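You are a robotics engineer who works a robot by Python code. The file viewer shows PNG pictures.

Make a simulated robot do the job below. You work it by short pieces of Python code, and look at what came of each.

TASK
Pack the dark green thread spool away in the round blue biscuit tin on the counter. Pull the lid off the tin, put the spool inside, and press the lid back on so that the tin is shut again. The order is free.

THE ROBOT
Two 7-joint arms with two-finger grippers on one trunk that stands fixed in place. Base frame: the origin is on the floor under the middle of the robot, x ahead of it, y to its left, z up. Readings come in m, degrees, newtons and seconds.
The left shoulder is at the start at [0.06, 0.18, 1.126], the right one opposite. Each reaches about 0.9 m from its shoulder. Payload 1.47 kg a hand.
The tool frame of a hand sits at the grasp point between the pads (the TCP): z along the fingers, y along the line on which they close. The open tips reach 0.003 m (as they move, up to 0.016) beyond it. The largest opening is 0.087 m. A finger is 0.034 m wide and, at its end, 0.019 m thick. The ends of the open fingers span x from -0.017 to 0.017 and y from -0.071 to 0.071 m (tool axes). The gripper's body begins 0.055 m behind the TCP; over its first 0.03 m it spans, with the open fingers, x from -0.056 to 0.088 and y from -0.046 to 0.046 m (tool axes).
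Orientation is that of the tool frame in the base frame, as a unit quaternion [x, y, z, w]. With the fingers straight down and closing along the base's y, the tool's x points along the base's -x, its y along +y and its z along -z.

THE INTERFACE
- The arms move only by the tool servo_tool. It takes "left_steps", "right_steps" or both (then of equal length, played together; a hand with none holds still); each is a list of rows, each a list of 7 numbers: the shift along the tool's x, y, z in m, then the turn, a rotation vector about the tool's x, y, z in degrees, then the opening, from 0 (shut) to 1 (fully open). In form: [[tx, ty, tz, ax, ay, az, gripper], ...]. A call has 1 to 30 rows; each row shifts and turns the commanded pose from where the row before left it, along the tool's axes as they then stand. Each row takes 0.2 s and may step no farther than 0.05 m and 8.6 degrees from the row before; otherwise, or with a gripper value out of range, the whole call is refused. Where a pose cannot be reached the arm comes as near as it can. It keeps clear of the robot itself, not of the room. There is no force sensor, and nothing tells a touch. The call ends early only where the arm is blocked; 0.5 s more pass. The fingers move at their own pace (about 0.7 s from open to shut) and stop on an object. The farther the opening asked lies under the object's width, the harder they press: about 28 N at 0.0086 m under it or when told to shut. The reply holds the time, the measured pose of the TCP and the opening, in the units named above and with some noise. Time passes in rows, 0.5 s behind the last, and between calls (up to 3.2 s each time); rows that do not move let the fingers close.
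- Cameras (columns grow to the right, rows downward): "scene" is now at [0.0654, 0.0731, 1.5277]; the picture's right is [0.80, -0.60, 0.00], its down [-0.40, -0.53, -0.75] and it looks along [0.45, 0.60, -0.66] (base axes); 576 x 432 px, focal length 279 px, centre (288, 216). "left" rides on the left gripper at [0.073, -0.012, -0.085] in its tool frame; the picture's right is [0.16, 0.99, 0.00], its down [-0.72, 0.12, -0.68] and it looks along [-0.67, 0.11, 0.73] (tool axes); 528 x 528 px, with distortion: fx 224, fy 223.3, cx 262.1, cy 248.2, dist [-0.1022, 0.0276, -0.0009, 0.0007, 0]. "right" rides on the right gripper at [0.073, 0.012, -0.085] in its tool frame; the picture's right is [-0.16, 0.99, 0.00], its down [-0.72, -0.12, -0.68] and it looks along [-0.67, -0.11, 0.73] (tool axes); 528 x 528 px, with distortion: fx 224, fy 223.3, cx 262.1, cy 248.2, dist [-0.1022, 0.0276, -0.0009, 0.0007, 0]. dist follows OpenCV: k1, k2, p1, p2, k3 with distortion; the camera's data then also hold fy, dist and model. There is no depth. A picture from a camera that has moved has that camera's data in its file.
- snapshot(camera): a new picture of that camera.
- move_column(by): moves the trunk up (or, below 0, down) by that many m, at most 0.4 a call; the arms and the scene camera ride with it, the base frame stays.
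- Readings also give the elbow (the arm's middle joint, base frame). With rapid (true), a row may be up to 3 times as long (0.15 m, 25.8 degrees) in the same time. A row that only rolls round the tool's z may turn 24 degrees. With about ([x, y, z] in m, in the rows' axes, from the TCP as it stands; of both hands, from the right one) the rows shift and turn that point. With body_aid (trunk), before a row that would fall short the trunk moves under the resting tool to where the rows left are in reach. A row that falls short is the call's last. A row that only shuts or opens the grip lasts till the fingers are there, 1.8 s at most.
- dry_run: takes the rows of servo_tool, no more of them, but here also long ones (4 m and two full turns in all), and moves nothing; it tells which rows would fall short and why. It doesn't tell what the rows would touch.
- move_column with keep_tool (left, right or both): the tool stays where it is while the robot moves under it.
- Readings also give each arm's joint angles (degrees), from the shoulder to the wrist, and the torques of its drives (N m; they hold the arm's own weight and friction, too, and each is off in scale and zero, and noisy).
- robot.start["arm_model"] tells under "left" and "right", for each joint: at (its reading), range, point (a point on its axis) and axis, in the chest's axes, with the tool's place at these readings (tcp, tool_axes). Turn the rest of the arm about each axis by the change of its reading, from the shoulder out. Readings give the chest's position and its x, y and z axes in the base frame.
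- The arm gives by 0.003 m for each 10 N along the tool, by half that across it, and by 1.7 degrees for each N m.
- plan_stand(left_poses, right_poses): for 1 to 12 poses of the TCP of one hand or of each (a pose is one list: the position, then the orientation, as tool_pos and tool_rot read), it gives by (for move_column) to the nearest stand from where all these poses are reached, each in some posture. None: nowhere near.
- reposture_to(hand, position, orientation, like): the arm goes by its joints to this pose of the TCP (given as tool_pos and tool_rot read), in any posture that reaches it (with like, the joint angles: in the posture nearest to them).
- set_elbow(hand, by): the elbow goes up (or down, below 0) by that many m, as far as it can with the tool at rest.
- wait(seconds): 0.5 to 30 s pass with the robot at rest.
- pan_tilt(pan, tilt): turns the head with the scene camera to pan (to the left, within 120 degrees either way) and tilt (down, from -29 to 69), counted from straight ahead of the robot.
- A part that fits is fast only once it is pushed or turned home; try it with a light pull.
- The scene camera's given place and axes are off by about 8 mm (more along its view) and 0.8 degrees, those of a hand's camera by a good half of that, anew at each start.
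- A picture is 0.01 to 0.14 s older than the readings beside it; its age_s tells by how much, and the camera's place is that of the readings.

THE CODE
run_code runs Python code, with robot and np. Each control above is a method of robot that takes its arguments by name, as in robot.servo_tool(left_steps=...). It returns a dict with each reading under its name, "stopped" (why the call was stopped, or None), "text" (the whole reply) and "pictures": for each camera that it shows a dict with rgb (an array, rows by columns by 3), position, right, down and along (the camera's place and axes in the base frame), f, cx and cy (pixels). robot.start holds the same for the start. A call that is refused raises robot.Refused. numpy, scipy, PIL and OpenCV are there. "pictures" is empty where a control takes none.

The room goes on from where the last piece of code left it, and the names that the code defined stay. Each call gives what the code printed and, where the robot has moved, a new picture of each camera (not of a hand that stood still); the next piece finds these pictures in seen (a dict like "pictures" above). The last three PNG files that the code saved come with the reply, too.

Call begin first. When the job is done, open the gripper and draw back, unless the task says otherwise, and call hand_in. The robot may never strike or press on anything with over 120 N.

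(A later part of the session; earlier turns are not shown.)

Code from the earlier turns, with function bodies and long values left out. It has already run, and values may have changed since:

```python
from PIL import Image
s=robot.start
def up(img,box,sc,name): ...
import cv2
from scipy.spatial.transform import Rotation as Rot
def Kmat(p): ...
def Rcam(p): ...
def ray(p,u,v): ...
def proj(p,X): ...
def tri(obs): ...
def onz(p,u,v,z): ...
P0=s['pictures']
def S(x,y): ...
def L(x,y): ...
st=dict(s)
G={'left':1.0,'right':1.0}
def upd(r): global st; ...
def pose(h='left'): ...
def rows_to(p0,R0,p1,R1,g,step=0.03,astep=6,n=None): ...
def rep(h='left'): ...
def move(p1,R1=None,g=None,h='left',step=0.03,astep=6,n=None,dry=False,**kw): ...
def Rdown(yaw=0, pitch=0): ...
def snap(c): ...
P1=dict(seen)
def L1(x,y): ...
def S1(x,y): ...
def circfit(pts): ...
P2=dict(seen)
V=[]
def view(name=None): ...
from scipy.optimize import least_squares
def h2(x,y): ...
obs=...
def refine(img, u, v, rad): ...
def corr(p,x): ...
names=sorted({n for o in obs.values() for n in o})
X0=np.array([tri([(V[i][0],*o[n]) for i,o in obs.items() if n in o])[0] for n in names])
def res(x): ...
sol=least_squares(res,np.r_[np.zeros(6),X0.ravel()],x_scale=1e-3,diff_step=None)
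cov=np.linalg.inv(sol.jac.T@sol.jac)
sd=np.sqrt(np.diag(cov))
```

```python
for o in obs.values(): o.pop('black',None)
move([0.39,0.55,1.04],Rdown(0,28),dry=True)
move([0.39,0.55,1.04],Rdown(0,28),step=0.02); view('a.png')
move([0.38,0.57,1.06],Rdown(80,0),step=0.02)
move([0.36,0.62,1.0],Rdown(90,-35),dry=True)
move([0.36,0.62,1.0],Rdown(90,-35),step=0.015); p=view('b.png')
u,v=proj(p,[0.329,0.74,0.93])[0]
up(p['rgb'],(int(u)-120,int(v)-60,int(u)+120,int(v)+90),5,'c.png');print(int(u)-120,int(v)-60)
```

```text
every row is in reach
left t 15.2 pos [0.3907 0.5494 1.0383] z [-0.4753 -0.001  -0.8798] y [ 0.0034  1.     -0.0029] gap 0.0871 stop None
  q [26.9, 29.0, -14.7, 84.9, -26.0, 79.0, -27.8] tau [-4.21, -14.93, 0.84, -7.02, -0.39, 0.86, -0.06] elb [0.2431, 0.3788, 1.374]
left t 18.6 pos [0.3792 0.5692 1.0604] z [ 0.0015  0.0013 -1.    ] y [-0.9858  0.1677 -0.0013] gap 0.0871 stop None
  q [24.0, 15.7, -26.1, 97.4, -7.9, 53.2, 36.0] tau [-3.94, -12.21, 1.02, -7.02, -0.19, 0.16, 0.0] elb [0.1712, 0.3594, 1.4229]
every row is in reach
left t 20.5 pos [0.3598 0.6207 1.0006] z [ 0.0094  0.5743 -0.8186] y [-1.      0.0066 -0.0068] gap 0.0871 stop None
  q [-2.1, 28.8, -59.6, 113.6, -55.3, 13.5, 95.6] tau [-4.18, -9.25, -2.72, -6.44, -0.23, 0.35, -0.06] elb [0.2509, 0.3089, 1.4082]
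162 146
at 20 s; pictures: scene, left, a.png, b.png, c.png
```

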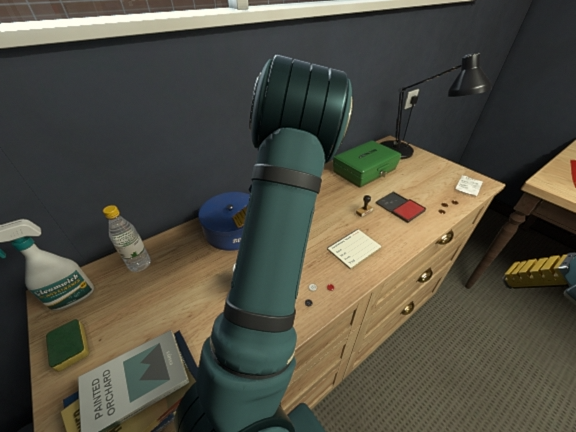

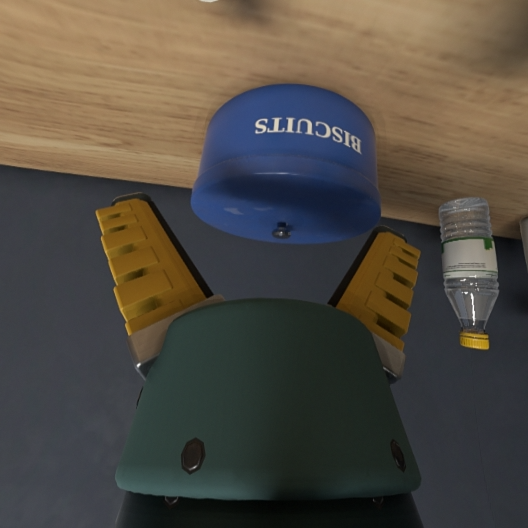

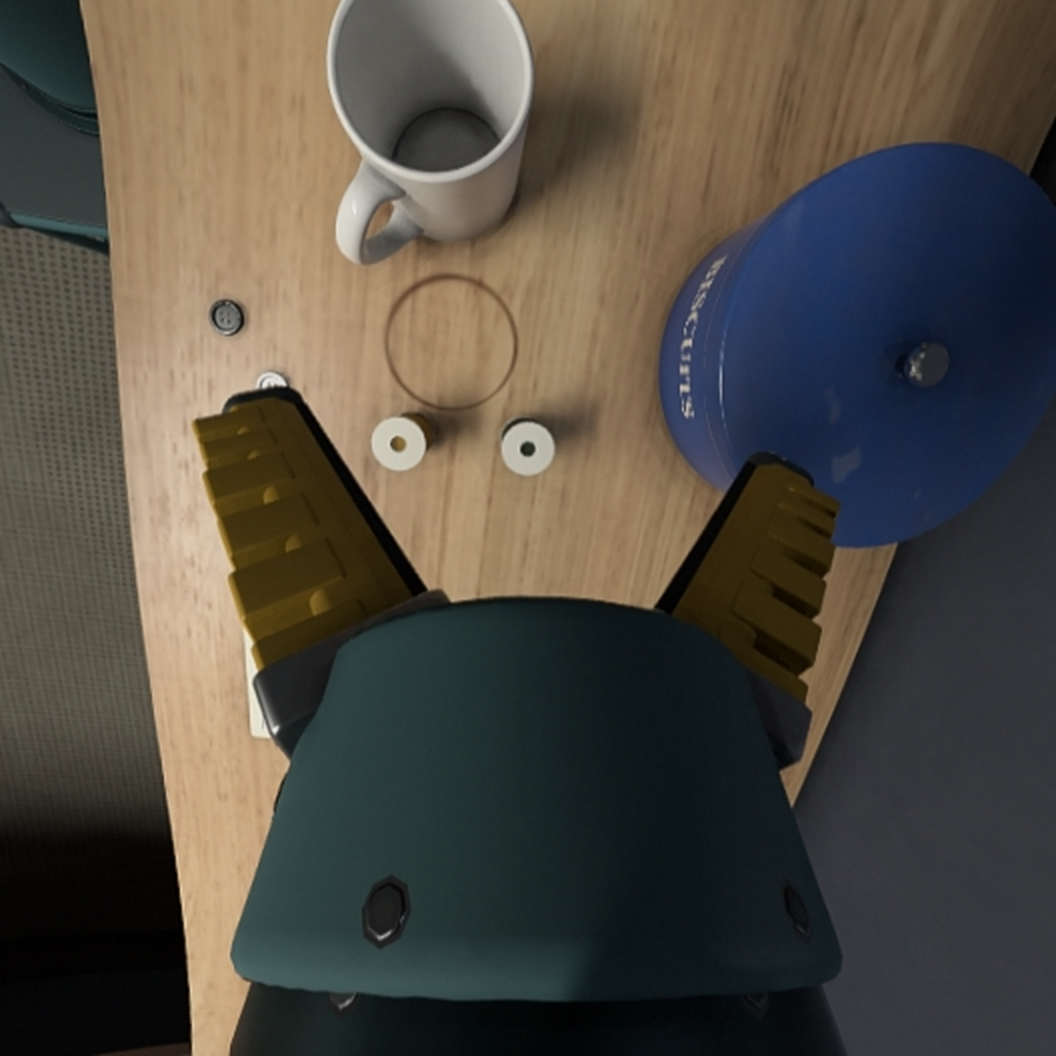

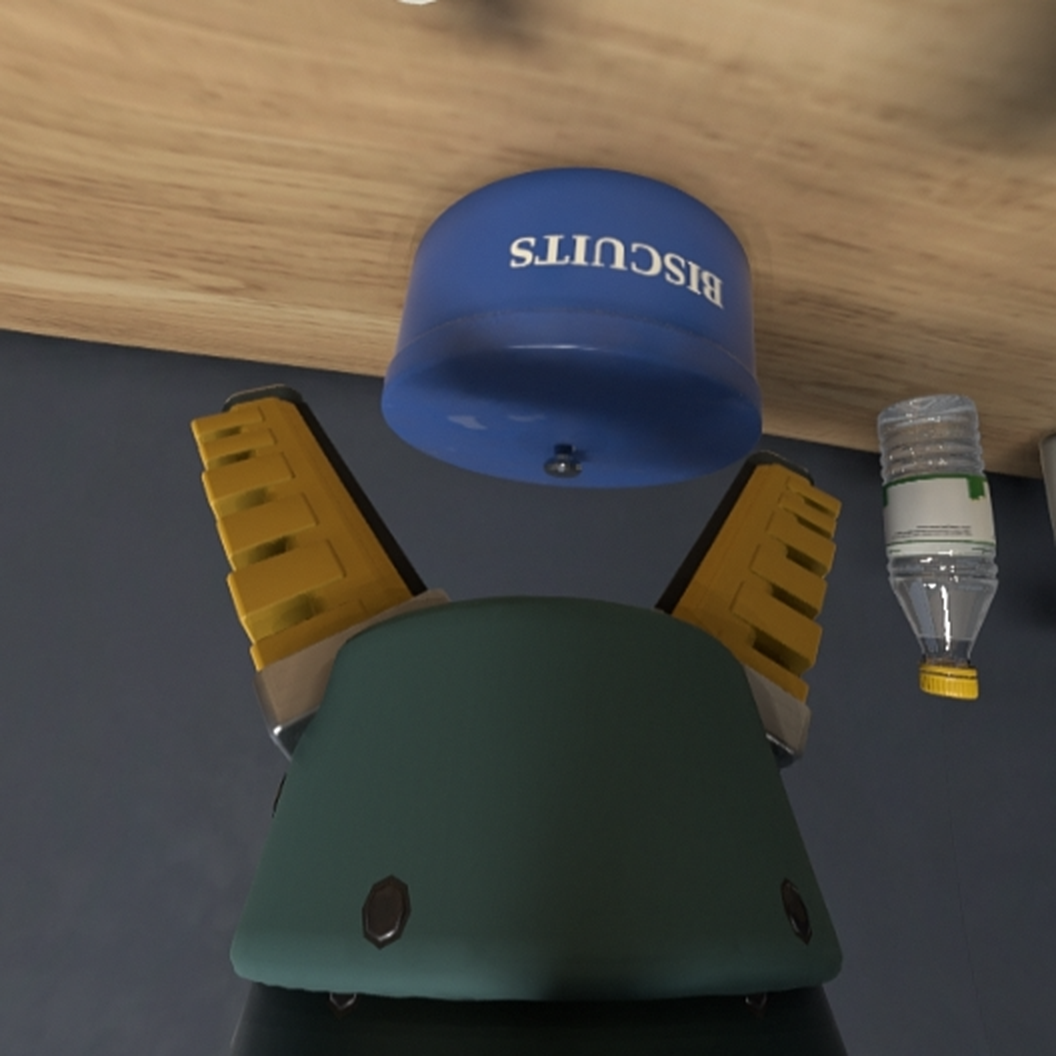

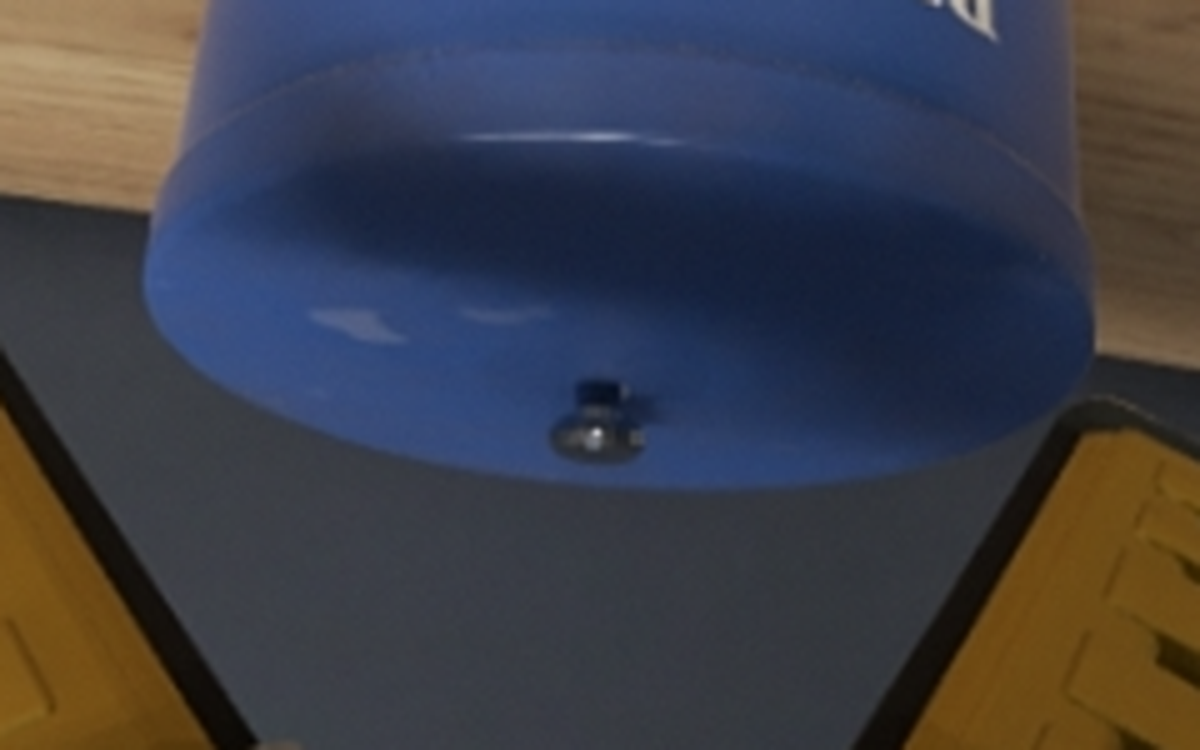

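```python
def C7(x,y): return (162+x/5-.4,146+y/5-.4)
obs[0]['black']=L(87,72)[1:]
obs[6]={'green':refine(V[6][0]['rgb'],*h2(528,449),7),'yellow':refine(V[6][0]['rgb'],*h2(398,443),7),'black':h2(227,317),'spot':refine(V[6][0]['rgb'],*h2(847,464),12),'knob':h2(927,364)}
obs[7]={'spot':refine(V[7][0]['rgb'],*C7(360,325),12),'knob':C7(598,438)}
print(obs[6],obs[7])
names=sorted({n for o in obs.values() for n in o})
X0=np.array([tri([(V[i][0],*o[n]) for i,o in obs.items() if n in o])[0] for n in names])
sol=least_squares(res,np.r_[np.zeros(6),X0.ravel()],x_scale=1e-3)
cov=np.linalg.inv(sol.jac.T@sol.jac);sd=np.sqrt(np.diag(cov))
print(sol.x[:3],np.degrees(sol.x[3:6]),sd[:3],np.degrees(sd[3:6]),np.sqrt(np.mean(sol.fun**2)))
for i,n in enumerate(names): print(n,X0[i],sol.x[6+3*i:9+3*i],sd[6+3*i:9+3*i])
CX=sol.x[:6].copy(); PT={n:sol.x[6+3*i:9+3*i].copy() for i,n in enumerate(names)}
def cc(p): return corr(p,CX)
q=cc(V[7][0])
def onplane(p,u,v,X,n):
    o,r=ray(p,u,v); return o+r*np.dot(X-o,n)/np.dot(r,n)
k=PT['knob']; n=k-q['position'];n[2]=0;n/=np.linalg.norm(n)
for nm,a in [('kl',(550,438)),('kr',(647,440)),('ktop',(598,465)),('stemL',(577,390)),('stemR',(622,392)),('stembase',(600,379))]:
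    print(nm,onplane(q,*C7(*a),k,n))
for nm,a in [('edge top',C7(600,138)),('skirt',C7(600,45)),('base',h2(580,168))]:
    print(nm,onplane(q,*a,k-n*0.095,n))
print(circfit([onz(q,*C7(*a),PT['spot'][2]-.002) for a in [(145,280),(300,432),(690,490),(950,457),(1096,330),(600,138)]]))
```

```text
{'green': (np.float64(263.40759312320915), np.float64(224.09634670487105)), 'yellow': (np.float64(198.53668831168832), np.float64(221.61525974025975)), 'black': (113.25, 158.25), 'spot': (np.float64(422.0319290692907), np.float64(232.4400881508815)), 'knob': (463.25, 181.75)} {'spot': (np.float64(232.66792704626334), np.float64(210.36877224199287)), 'knob': (281.20000000000005, 233.2)}
[-0.0001  0.004  -0.007 ] [ 0.0969 -0.0479 -0.1444] [0.0004 0.0004 0.0007] [0.1039 0.0852 0.0653] 0.98843755169087
black [0.3498 0.3712 0.8554] [0.3496 0.3692 0.8615] [0.0005 0.001  0.0021]
card2 [0.5219 0.3818 0.8585] [0.5201 0.3808 0.8672] [0.002  0.0017 0.0031]
green [0.4024 0.5632 0.9002] [0.4029 0.5614 0.9058] [0.0002 0.0002 0.0008]
knob [0.3291 0.7387 0.9581] [0.3285 0.7395 0.9623] [0.0004 0.0007 0.0009]
red [0.4311 0.3713 0.8544] [0.4291 0.3701 0.8627] [0.0007 0.0008 0.0013]
spot [0.3825 0.7215 0.9462] [0.383  0.722  0.9502] [0.0002 0.0003 0.0006]
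white [0.3916 0.4003 0.8539] [0.3895 0.3989 0.8621] [0.0006 0.0007 0.0012]
yellow [0.4095 0.4912 0.8985] [0.4088 0.4896 0.9069] [0.0004 0.0004 0.0009]
kl [0.3379 0.7412 0.9644]
kr [0.3171 0.7374 0.963 ]
ktop [0.3271 0.7393 0.9696]
stemL [0.333  0.7403 0.9528]
stemR [0.3232 0.7386 0.9524]
stembase [0.3282 0.7395 0.9498]
edge top [0.3479 0.6465 0.9481]
skirt [0.3491 0.6467 0.9327]
base [0.3476 0.6464 0.8634]
(array([0.3292, 0.7442]), np.float64(0.1006389556180657), array([-0.0022,  0.0035, -0.0025, -0.0009,  0.0028, -0.0009]))
at 20 s; pictures: none, as the robot has not moved
```

```python
move([0.30,0.62,1.08],Rdown(70,0),step=0.02)
move([0.15,0.61,1.12],Rdown(85,0),step=0.02); p=view()
def overlay(p,curves,name,sc=2,box=None):
    im=cv2.resize(p['rgb'],None,fx=sc,fy=sc,interpolation=cv2.INTER_CUBIC)
    for X,col in curves:
        for u,v in proj(p,X):
            if abs(u)<2000 and abs(v)<2000: cv2.circle(im,(int(round((u+.5)*sc-.5)),int(round((v+.5)*sc-.5))),1,col,-1)
    if box: im=im[box[1]*sc:box[3]*sc,box[0]*sc:box[2]*sc]
    Image.fromarray(im).save(name)
def circ(c,r,z,n=72):
    a=np.linspace(0,2*np.pi,n,endpoint=False); return np.c_[c[0]+r*np.cos(a),c[1]+r*np.sin(a),np.full(n,z)]
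overlay(cc(p),[(circ((0.11,0.64),0.098,0.86),(255,0,0)),(circ(PT['knob'],0.097,0.948),(0,255,0)),(circ(PT['knob'],0.095,0.86),(255,255,0))],'a.png')
overlay(cc(V[7][0]),[(circ(PT['knob'],0.097,0.948),(0,255,0)),(circ(PT['knob'],0.097,0.933),(255,0,0)),(circ(PT['knob'],0.095,0.86),(255,255,0))],'b.png',5,(170,70,400,260))
```

```text
left t 22.4 pos [0.3031 0.6195 1.0791] z [ 0.0012 -0.0016 -1.    ] y [-0.9409  0.3386 -0.0016] gap 0.0871 stop None
  q [36.2, 11.4, -23.6, 96.4, -6.8, 56.1, 14.4] tau [-3.41, -12.04, 0.93, -7.63, -0.18, 0.31, 0.03] elb [0.1375, 0.371, 1.4322]
left t 24.4 pos [0.1486 0.6092 1.1229] z [ 0.003   0.0027 -1.    ] y [-0.996   0.089  -0.0027] gap 0.0871 stop None
  q [42.2, -4.4, -31.1, 107.0, -9.3, 57.6, 15.0] tau [-1.72, -8.0, 1.47, -7.31, -0.25, 0.31, 0.03] elb [0.0513, 0.3218, 1.4623]
at 24 s; pictures: scene, left, a.png, b.png
```

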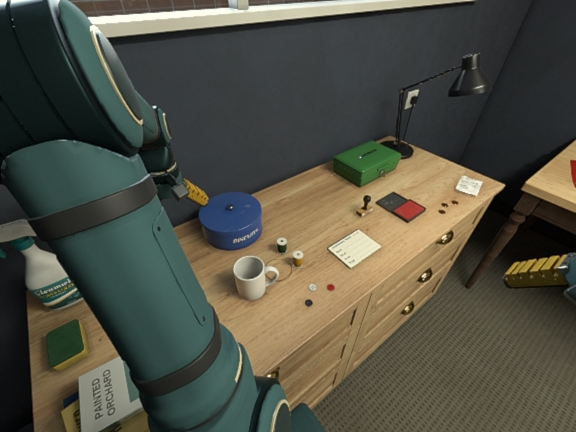

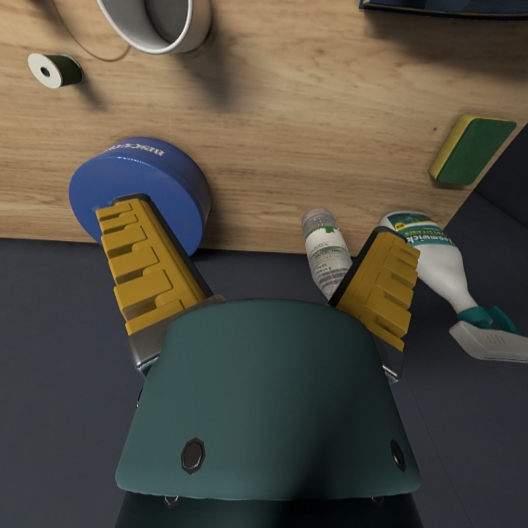

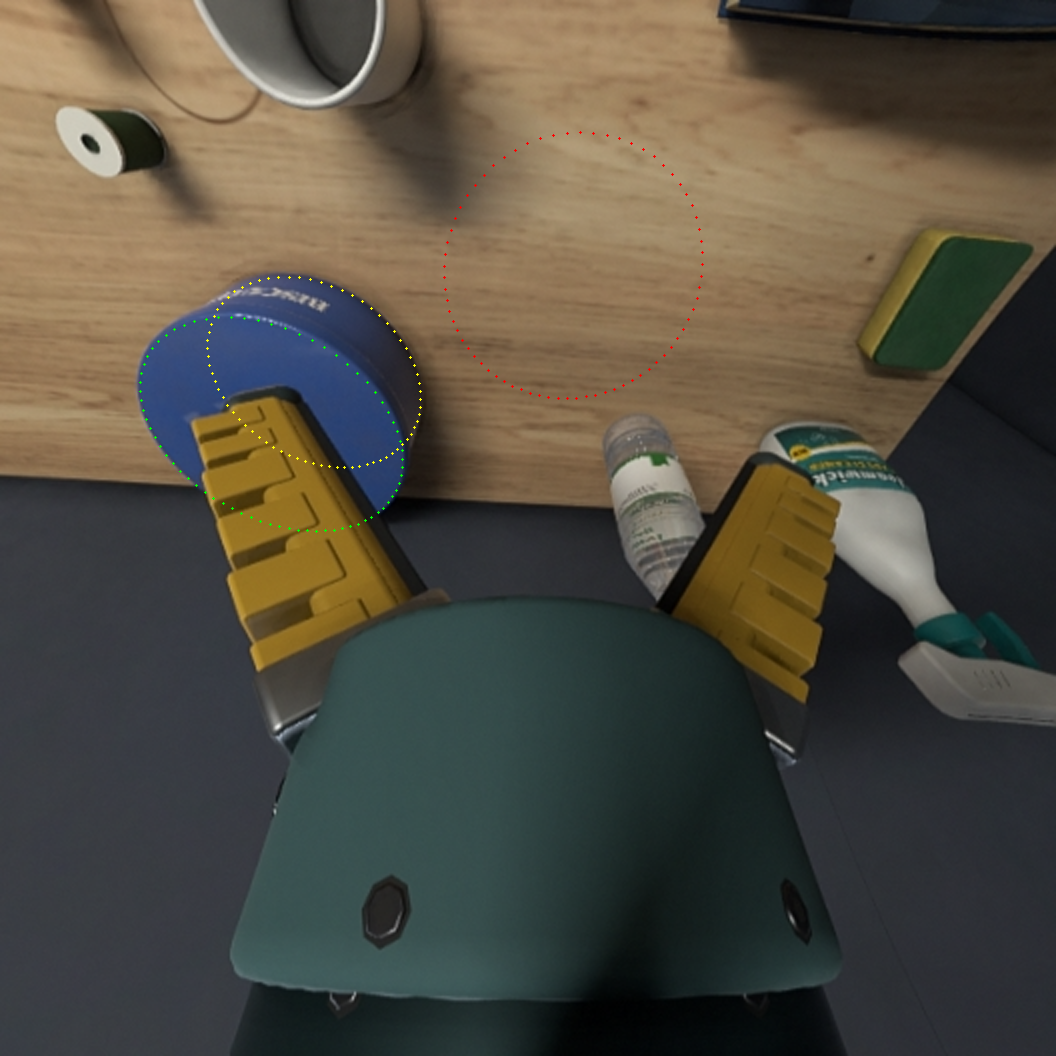

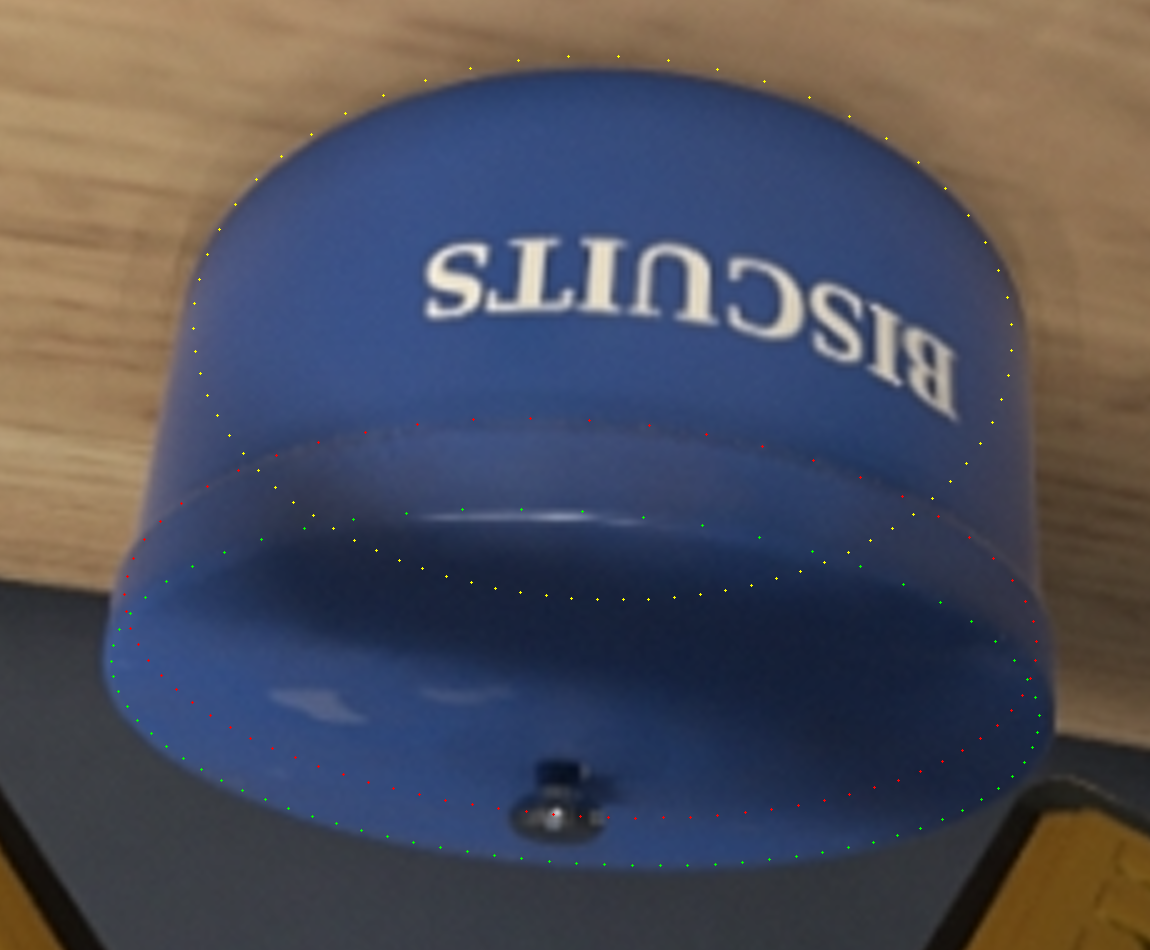

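```python
K=PT['knob'].copy(); RG=Rdown(70,0)
def fine(p1,R1,tol=0.0007,it=4,**kw):
    for i in range(it):
        p,R=pose()
        if np.linalg.norm(p-p1)<tol and np.degrees((R.inv()*R1).magnitude())<0.3: break
        move(p1,R1,**kw)
move([K[0],K[1],1.06],RG,g=0.45,step=0.02)
move([K[0],K[1],1.005],RG,step=0.01)
fine(np.array([K[0],K[1],1.005]),RG)
p=view()
tp,tR=pose()
overlay(cc(p),[(circ(K,0.0105,0.963,24),(255,0,0)),(circ(K,0.0995,0.947),(0,255,0)),(tp+tR.apply([[x,y,0.014] for x in(-.017,-.008,0,.008,.017) for y in(-st['left_finger_gap']/2,st['left_finger_gap']/2)]),(0,255,255))],'a.png',4,(130,80,420,320))
```

```text
left t 27.3 pos [0.3275 0.7398 1.0563] z [-0.0126 -0.0064 -0.9999] y [-0.9394  0.3428  0.0097] gap 0.0409 stop None
  q [46.8, 32.4, -25.2, 63.1, 5.2, 69.0, 2.7] tau [-3.56, -17.59, -0.58, -7.83, -0.22, 0.3, -0.02] elb [0.2016, 0.442, 1.3368]
left t 28.8 pos [0.3279 0.74   1.0035] z [-0.0002  0.0072 -1.    ] y [-0.9385  0.3454  0.0026] gap 0.0409 stop None
  q [47.8, 34.9, -24.5, 67.5, 6.3, 61.2, 1.8] tau [-3.72, -18.25, -1.14, -7.5, -0.18, 0.13, -0.04] elb [0.2069, 0.4503, 1.3268]
left t 29.5 pos [0.3269 0.7387 1.0074] z [ 0.0007 -0.0044 -1.    ] y [-0.9424  0.3344 -0.0021] gap 0.0409 stop None
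  q [47.9, 35.0, -24.4, 66.8, 6.7, 62.3, 2.2] tau [-3.51, -17.52, -1.69, -7.44, -0.25, 0.22, 0.01] elb [0.2067, 0.4515, 1.3247]
left t 30.0 pos [0.3294 0.74   1.0031] z [ 0.0077  0.0029 -1.    ] y [-0.9384  0.3454 -0.0062] gap 0.0409 stop None
  q [48.0, 35.1, -24.2, 67.1, 6.7, 61.5, 1.7] tau [-3.67, -17.62, -1.15, -7.77, -0.13, 0.16, 0.0] elb [0.2058, 0.4488, 1.3212]
left t 30.5 pos [0.3287 0.7399 1.0054] z [-0.0056  0.001  -1.    ] y [-0.94    0.3412  0.0056] gap 0.0409 stop None
  q [47.7, 35.1, -24.6, 66.8, 6.2, 62.2, 2.0] tau [-3.5, -17.8, -1.28, -7.95, -0.15, 0.33, -0.03] elb [0.2058, 0.4488, 1.3212]
left t 31.2 pos [0.328  0.7406 1.0045] z [ 0.0007 -0.0044 -1.    ] y [-0.939   0.3438 -0.0021] gap 0.0409 stop None
  q [48.1, 35.2, -24.3, 66.7, 6.7, 62.2, 1.7] tau [-3.87, -17.98, -1.1, -8.02, -0.15, 0.34, 0.0] elb [0.2085, 0.4492, 1.3199]
at 31 s; pictures: scene, left, a.png
```

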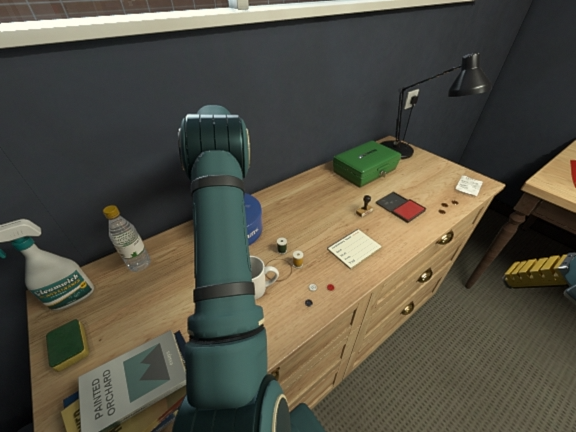

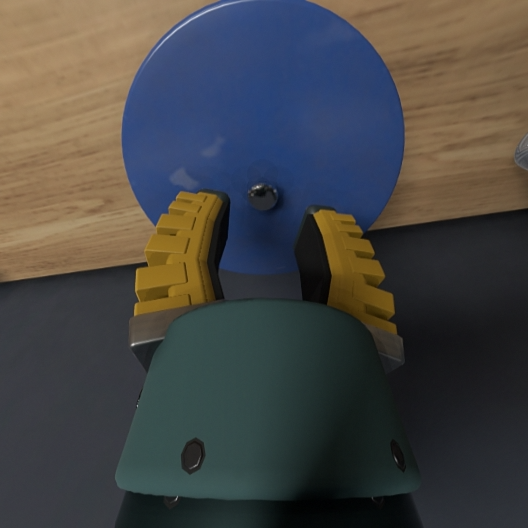

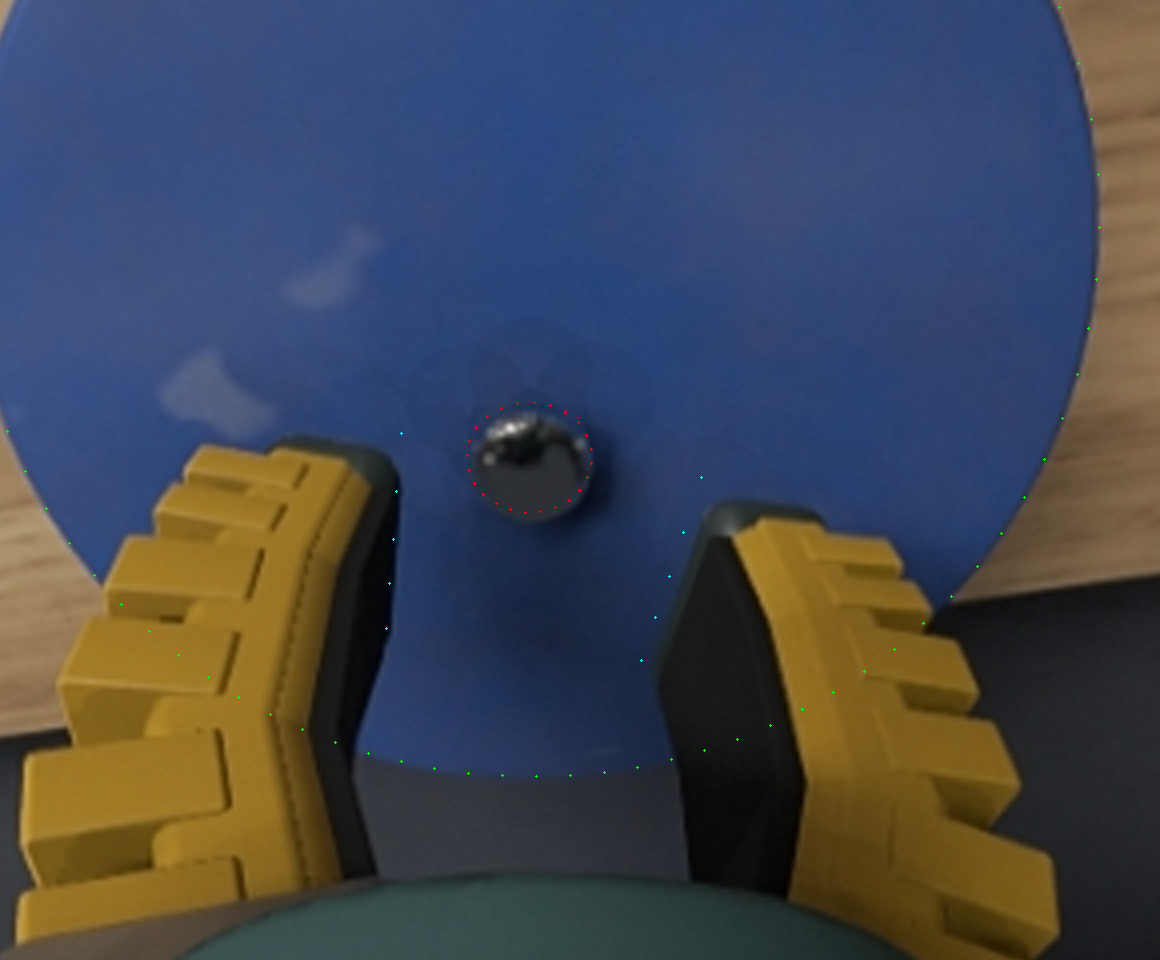

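```python
def rows(rr,**kw):
    r=upd(robot.servo_tool(left_steps=[list(map(float,x)) for x in rr],**kw)); G['left']=rr[-1][6]; rep(); 
    if r['stopped']: print(r['text'])
    return r
g=G['left']
for i in range(3): rows([[0,0,0,0,0,0,g]]*5)
for i in range(3): rows([[0,0,0.001,0,0,0,g]]*5+[[0,0,0,0,0,0,g]]*3)
```

```text
left t 32.3 pos [0.3282 0.7401 1.0052] z [ 0.0007 -0.0044 -1.    ] y [-0.939   0.3438 -0.0021] gap 0.0409 stop None
  q [48.0, 35.2, -24.3, 66.7, 6.6, 62.3, 1.7] tau [-3.72, -17.71, -1.27, -7.67, -0.14, 0.21, -0.02] elb [0.2085, 0.4492, 1.3199]
left t 33.4 pos [0.3282 0.7401 1.0052] z [ 0.0007 -0.0044 -1.    ] y [-0.939   0.3438 -0.0021] gap 0.0409 stop None
  q [48.1, 35.2, -24.3, 66.7, 6.6, 62.3, 1.7] tau [-3.78, -17.87, -1.28, -7.63, -0.17, 0.21, -0.03] elb [0.2085, 0.4492, 1.3199]
left t 34.5 pos [0.3282 0.7401 1.0052] z [ 0.0007 -0.0044 -1.    ] y [-0.939   0.3438 -0.0021] gap 0.0409 stop None
  q [48.0, 35.2, -24.3, 66.7, 6.6, 62.3, 1.7] tau [-3.76, -17.74, -1.13, -7.76, -0.16, 0.25, -0.01] elb [0.2085, 0.4492, 1.3199]
left t 36.2 pos [0.3294 0.7402 1.0016] z [ 0.0007 -0.0044 -1.    ] y [-0.939   0.3438 -0.0021] gap 0.0409 stop None
  q [48.2, 35.7, -24.2, 66.5, 6.8, 61.9, 1.6] tau [-3.9, -18.27, -1.31, -7.71, -0.18, 0.22, 0.0] elb [0.2093, 0.4538, 1.3192]
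left t 37.9 pos [0.329  0.7405 0.9959] z [ 0.0007 -0.0044 -1.    ] y [-0.939   0.3438 -0.0021] gap 0.0409 stop None
  q [48.3, 36.0, -24.1, 66.9, 6.9, 61.3, 1.6] tau [-3.75, -18.08, -1.34, -7.5, -0.17, 0.24, -0.01] elb [0.2098, 0.4531, 1.3163]
left t 39.6 pos [0.3284 0.7399 0.9904] z [ 0.0007 -0.0044 -1.    ] y [-0.939   0.3438 -0.0021] gap 0.0409 stop None
  q [48.4, 36.2, -24.1, 67.3, 7.0, 60.6, 1.5] tau [-3.79, -17.91, -1.24, -7.66, -0.17, 0.25, 0.0] elb [0.2082, 0.4524, 1.3208]
at 40 s; pictures: scene, left
```

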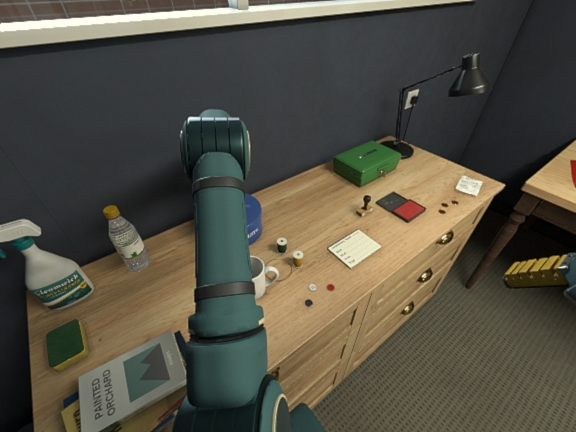

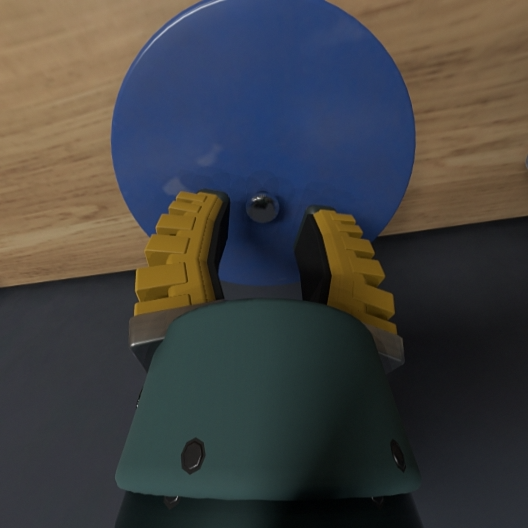

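```python
def shift(d,g=None,step=0.002,hold=3,rot=None,**kw):
    # relative move in base axes from the commanded pose
    p,R=pose(); d=np.array(d,float); g=G['left'] if g is None else g
    n=max(1,int(np.ceil(np.linalg.norm(d)/step-1e-6)))
    rv=np.zeros(3) if rot is None else np.array(rot,float)
    rr=[[*R.inv().apply(d/n),*(rv/n),g]]*n+[[0,0,0,0,0,0,g]]*hold
    for i in range(0,len(rr),30):
        r=rows(rr[i:i+30],**kw)
        if r['stopped']: break
    return r
shift([0,0,0.974-pose()[0][2]],step=0.0015)
p=view()
def knobshot(p,name='a.png'):
    tp,tR=pose()
    overlay(cc(p),[(circ(K,0.0105,0.963,24),(255,0,0)),(circ(K,0.0995,0.947),(0,255,0)),(tp+tR.apply([[x,y,0.014] for x in(-.017,-.008,0,.008,.017) for y in(-st['left_finger_gap']/2,st['left_finger_gap']/2)]),(0,255,255))],name,7,(190,160,350,300))
knobshot(p)
```

```text
left t 42.5 pos [0.329  0.7389 0.9736] z [ 0.0007 -0.0044 -1.    ] y [-0.939   0.3438 -0.0021] gap 0.0409 stop None
  q [49.0, 37.7, -23.8, 67.5, 7.4, 59.0, 1.3] tau [-3.84, -18.32, -1.37, -7.55, -0.19, 0.23, -0.02] elb [0.2126, 0.4549, 1.3092]
at 43 s; pictures: scene, left, a.png
```

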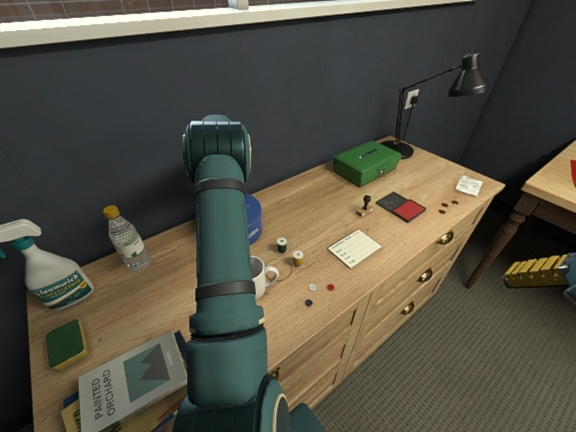

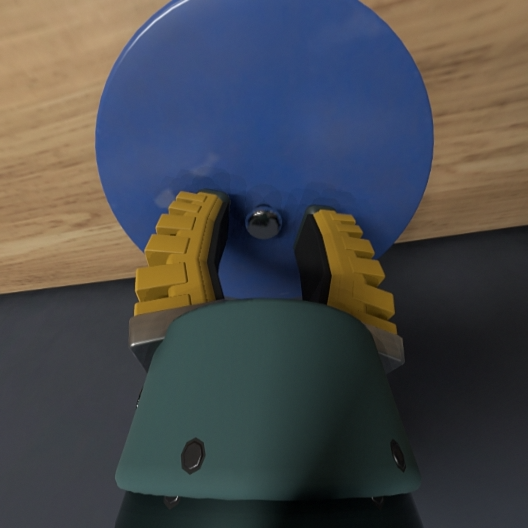

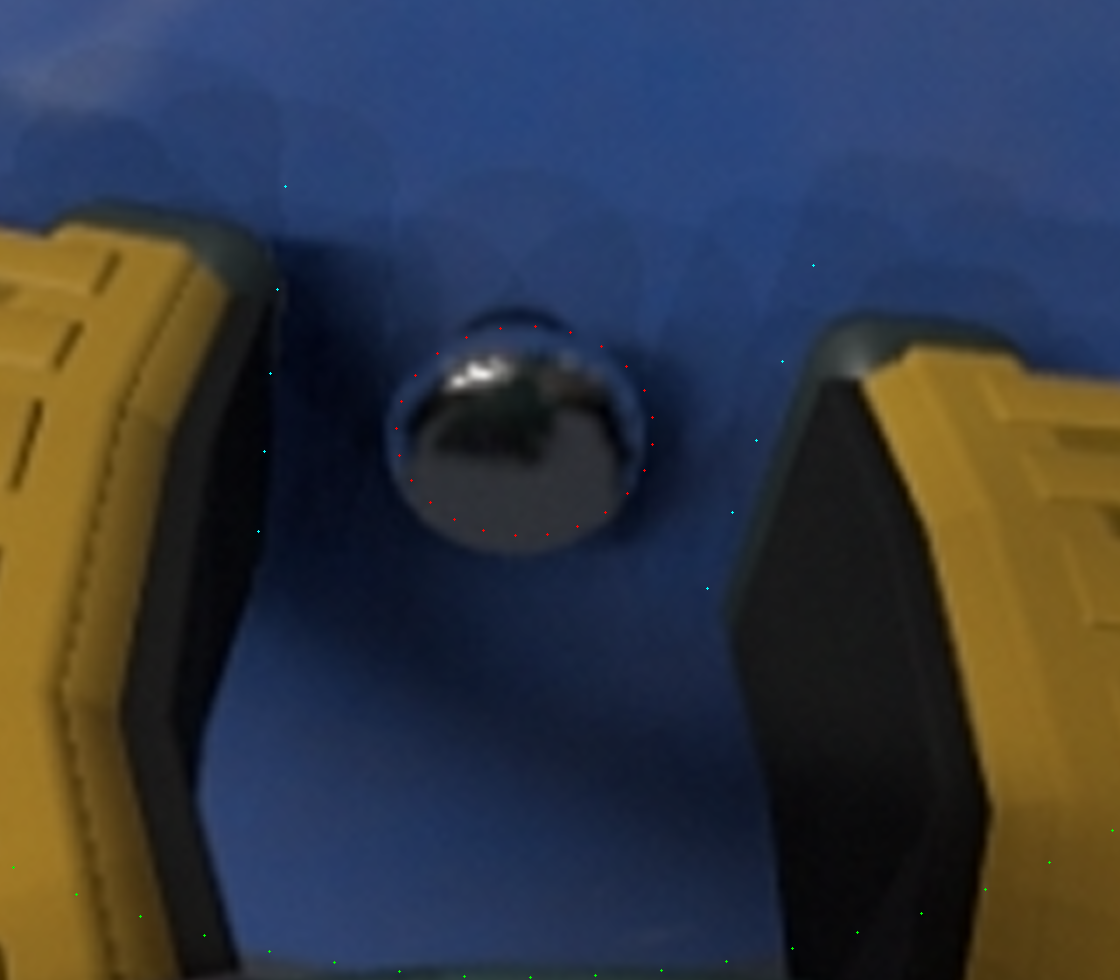

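```python
shift([0.0,0.0012,0.9678-pose()[0][2]],step=0.001)
Ppre=view()
rows([[0,0,0,0,0,0,0.32]]*3)
rows([[0,0,0,0,0,0,0.2]]*3+[[0,0,0,0,0,0,0.0]]*4)
Pg=view(); GP,GR=pose()
knobshot(Pg)
```

```text
left t 44.4 pos [0.3289 0.7409 0.9679] z [ 0.0007 -0.0044 -1.    ] y [-0.939   0.3438 -0.0021] gap 0.0409 stop None
  q [49.2, 38.2, -23.7, 67.5, 7.6, 58.5, 1.1] tau [-3.77, -18.24, -1.37, -7.62, -0.18, 0.25, -0.03] elb [0.2142, 0.4585, 1.3059]
left t 45.6 pos [0.3288 0.7408 0.9679] z [ 0.0007 -0.0044 -1.    ] y [-0.939   0.3438 -0.0021] gap 0.0295 stop None
  q [49.2, 38.1, -23.7, 67.5, 7.6, 58.5, 1.1] tau [-3.69, -18.09, -1.45, -7.49, -0.18, 0.23, -0.01] elb [0.2142, 0.4585, 1.3059]
left t 48.0 pos [0.3279 0.7412 0.971 ] z [ 0.0023 -0.0033 -1.    ] y [-0.94    0.3412 -0.0033] gap 0.0012 stop None
  q [49.2, 38.0, -23.7, 67.5, 7.6, 58.6, 1.1] tau [-3.23, -16.08, -1.39, -6.36, -0.26, 0.09, -0.02] elb [0.2133, 0.462, 1.3062]
at 48 s; pictures: scene, left, a.png
```

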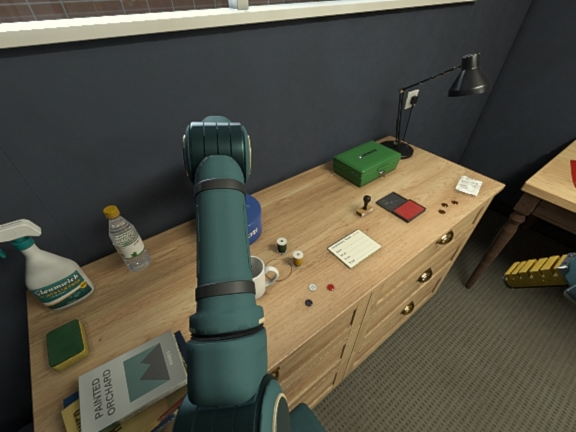

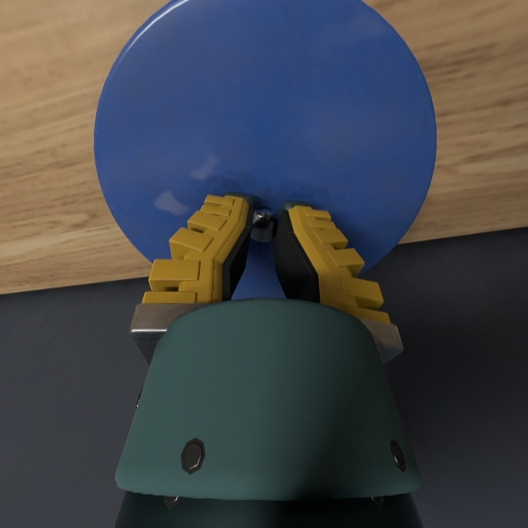

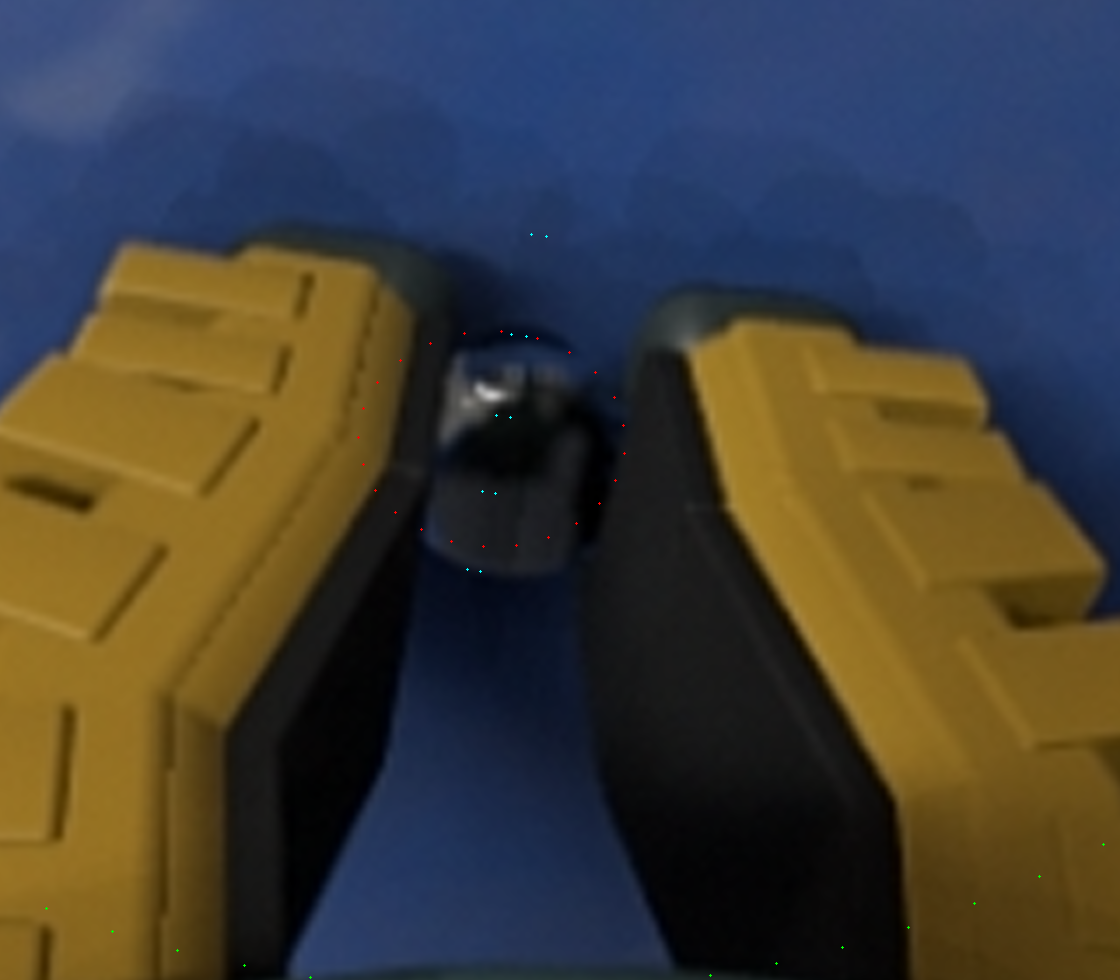

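```python
def intool(p,tp,tR,u,v,x):
    o,r=ray(cc(p),u,v); o=tR.inv().apply(o-tp); r=tR.inv().apply(r); return o+r*(x-o[0])/r[0]
def Z7(x,y): return (190+(x+.5)/7-.5,160+(y+.5)/7-.5)
for nm,pts,x in [('L near',[(447,315),(418,472),(278,745),(275,960)],0.015),('R near',[(645,350),(688,510),(850,800),(850,960)],0.015),('L far',[(418,560),(385,770),(290,960)],-0.015),('R far',[(578,600),(603,785),(665,960)],-0.015)]:
    print(nm,[intool(Pg,GP,GR,*Z7(*a),x) for a in pts])
print('half open')
for nm,pts,x in [('L near',[(270,280),(205,440),(175,725),(235,960)],0.015),('R near',[(825,370),(885,520),(940,790),(915,960)],0.015),('L far',[(262,570),(198,790)],-0.015),('R far',[(735,620),(770,800)],-0.015)]:
    print(nm,[intool(*V[-3],*Z7(*a),x) for a in pts])
im=np.concatenate([cv2.resize(q['rgb'][170:340,150:390],None,fx=4,fy=4,interpolation=cv2.INTER_CUBIC) for q in(Ppre,Pg)],0)
im=(255*(im/255.)**0.6).astype(np.uint8);Image.fromarray(im).save('a.png')
```

```text
L near [array([ 0.015 , -0.0064,  0.0041]), array([ 0.015 , -0.0076, -0.0145]), array([ 0.015 , -0.0137, -0.0385]), array([ 0.015 , -0.0124, -0.0514])]
R near [array([0.015 , 0.008 , 0.0031]), array([ 0.015 ,  0.0096, -0.0149]), array([ 0.015 ,  0.0164, -0.038 ]), array([ 0.015 ,  0.0148, -0.0484])]
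L far [array([-0.015 , -0.0052,  0.0121]), array([-0.015 , -0.0066, -0.0127]), array([-0.015 , -0.012 , -0.0307])]
R far [array([-0.015 ,  0.009 ,  0.0094]), array([-0.015 ,  0.0103, -0.0119]), array([-0.015 ,  0.0141, -0.0278])]
half open
L near [array([ 0.015 , -0.0202,  0.0038]), array([ 0.015 , -0.0219, -0.0158]), array([ 0.015 , -0.0199, -0.0395]), array([ 0.015 , -0.0152, -0.0531])]
R near [array([0.015 , 0.0202, 0.0023]), array([ 0.015 ,  0.0216, -0.0147]), array([ 0.015 ,  0.0206, -0.038 ]), array([ 0.015 ,  0.017 , -0.0494])]
L far [array([-0.015 , -0.0194,  0.0067]), array([-0.015 , -0.0211, -0.0183])]
R far [array([-0.015 ,  0.0219,  0.0078]), array([-0.015 ,  0.0226, -0.013 ])]
at 48 s; pictures: a.png
```

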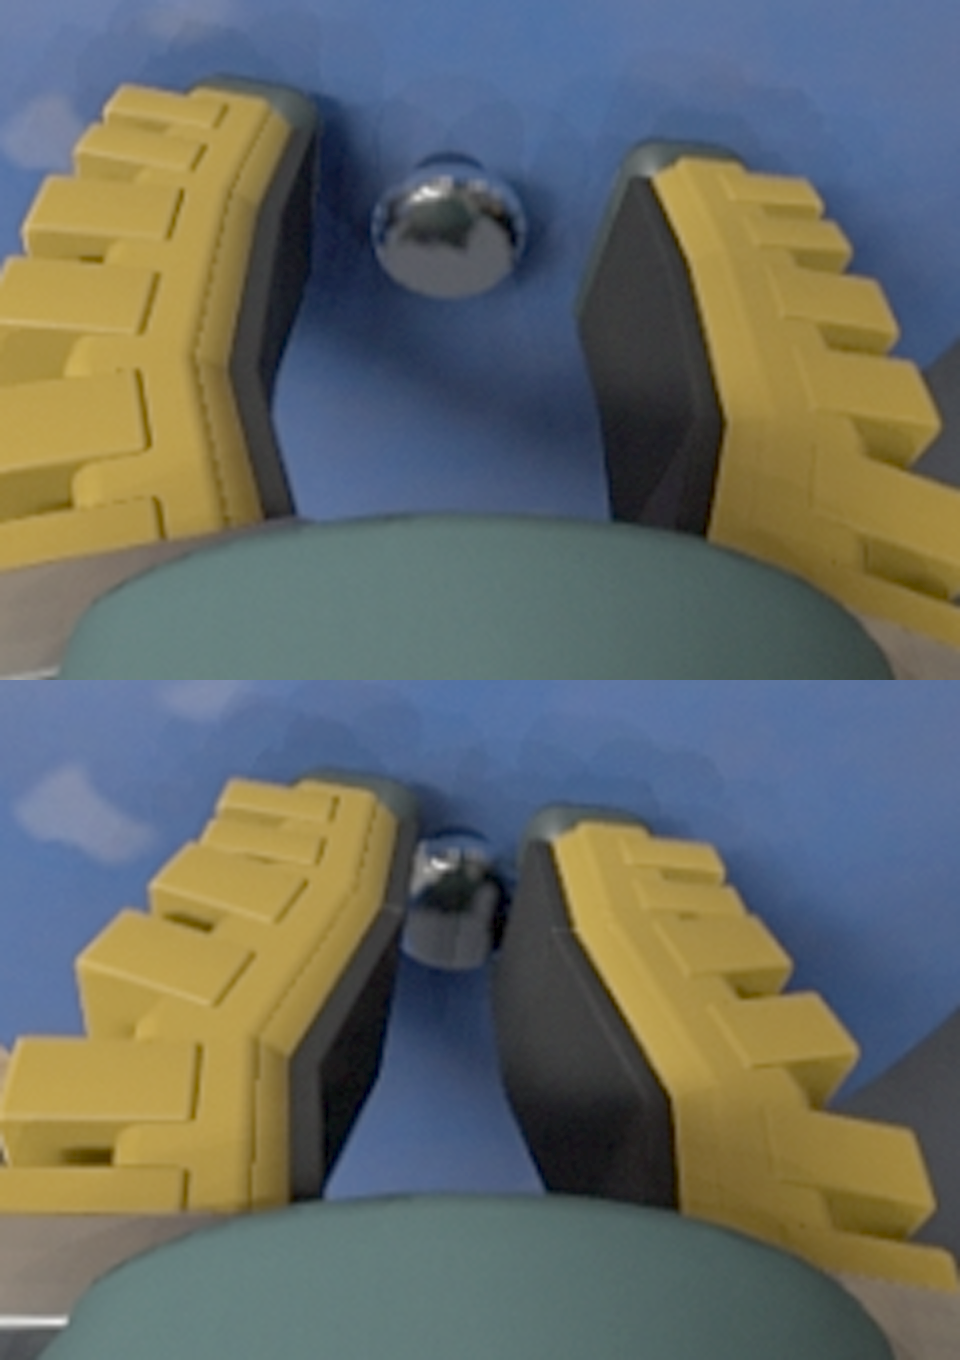

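```python
Sref=snap('scene')
shift([0,0,0.005],step=0.001)
shift([0,0,0.005],step=0.001)
p=view(); S2=snap('scene')
def side(imgs,box,sc,name,ax=1,gam=1):
    im=np.concatenate([cv2.resize(q['rgb'][box[1]:box[3],box[0]:box[2]],None,fx=sc,fy=sc,interpolation=cv2.INTER_CUBIC) for q in imgs],ax)
    Image.fromarray((255*(im/255.)**gam).astype(np.uint8)).save(name)
side([Sref,S2],(230,180,300,265),8,'a.png',gam=.7)
side([Pg,p],(80,0,450,320),2,'b.png')
```

```text
left t 49.7 pos [0.3281 0.7414 0.9776] z [ 0.0039 -0.0021 -1.    ] y [-0.94    0.3412 -0.0044] gap 0.0 stop None
  q [49.1, 37.5, -23.7, 67.3, 7.5, 59.2, 1.2] tau [-3.58, -14.55, -1.18, -5.53, -0.22, -0.04, 0.03] elb [0.2104, 0.4594, 1.3091]
left t 51.4 pos [0.3284 0.7409 0.9791] z [ 0.0023 -0.0033 -1.    ] y [-0.94    0.3412 -0.0033] gap 0.0 stop None
  q [49.0, 37.4, -23.8, 67.2, 7.3, 59.6, 1.2] tau [-3.73, -18.01, -1.21, -7.61, -0.16, 0.23, -0.01] elb [0.2135, 0.4568, 1.3084]
at 51 s; pictures: scene, left, a.png, b.png
```

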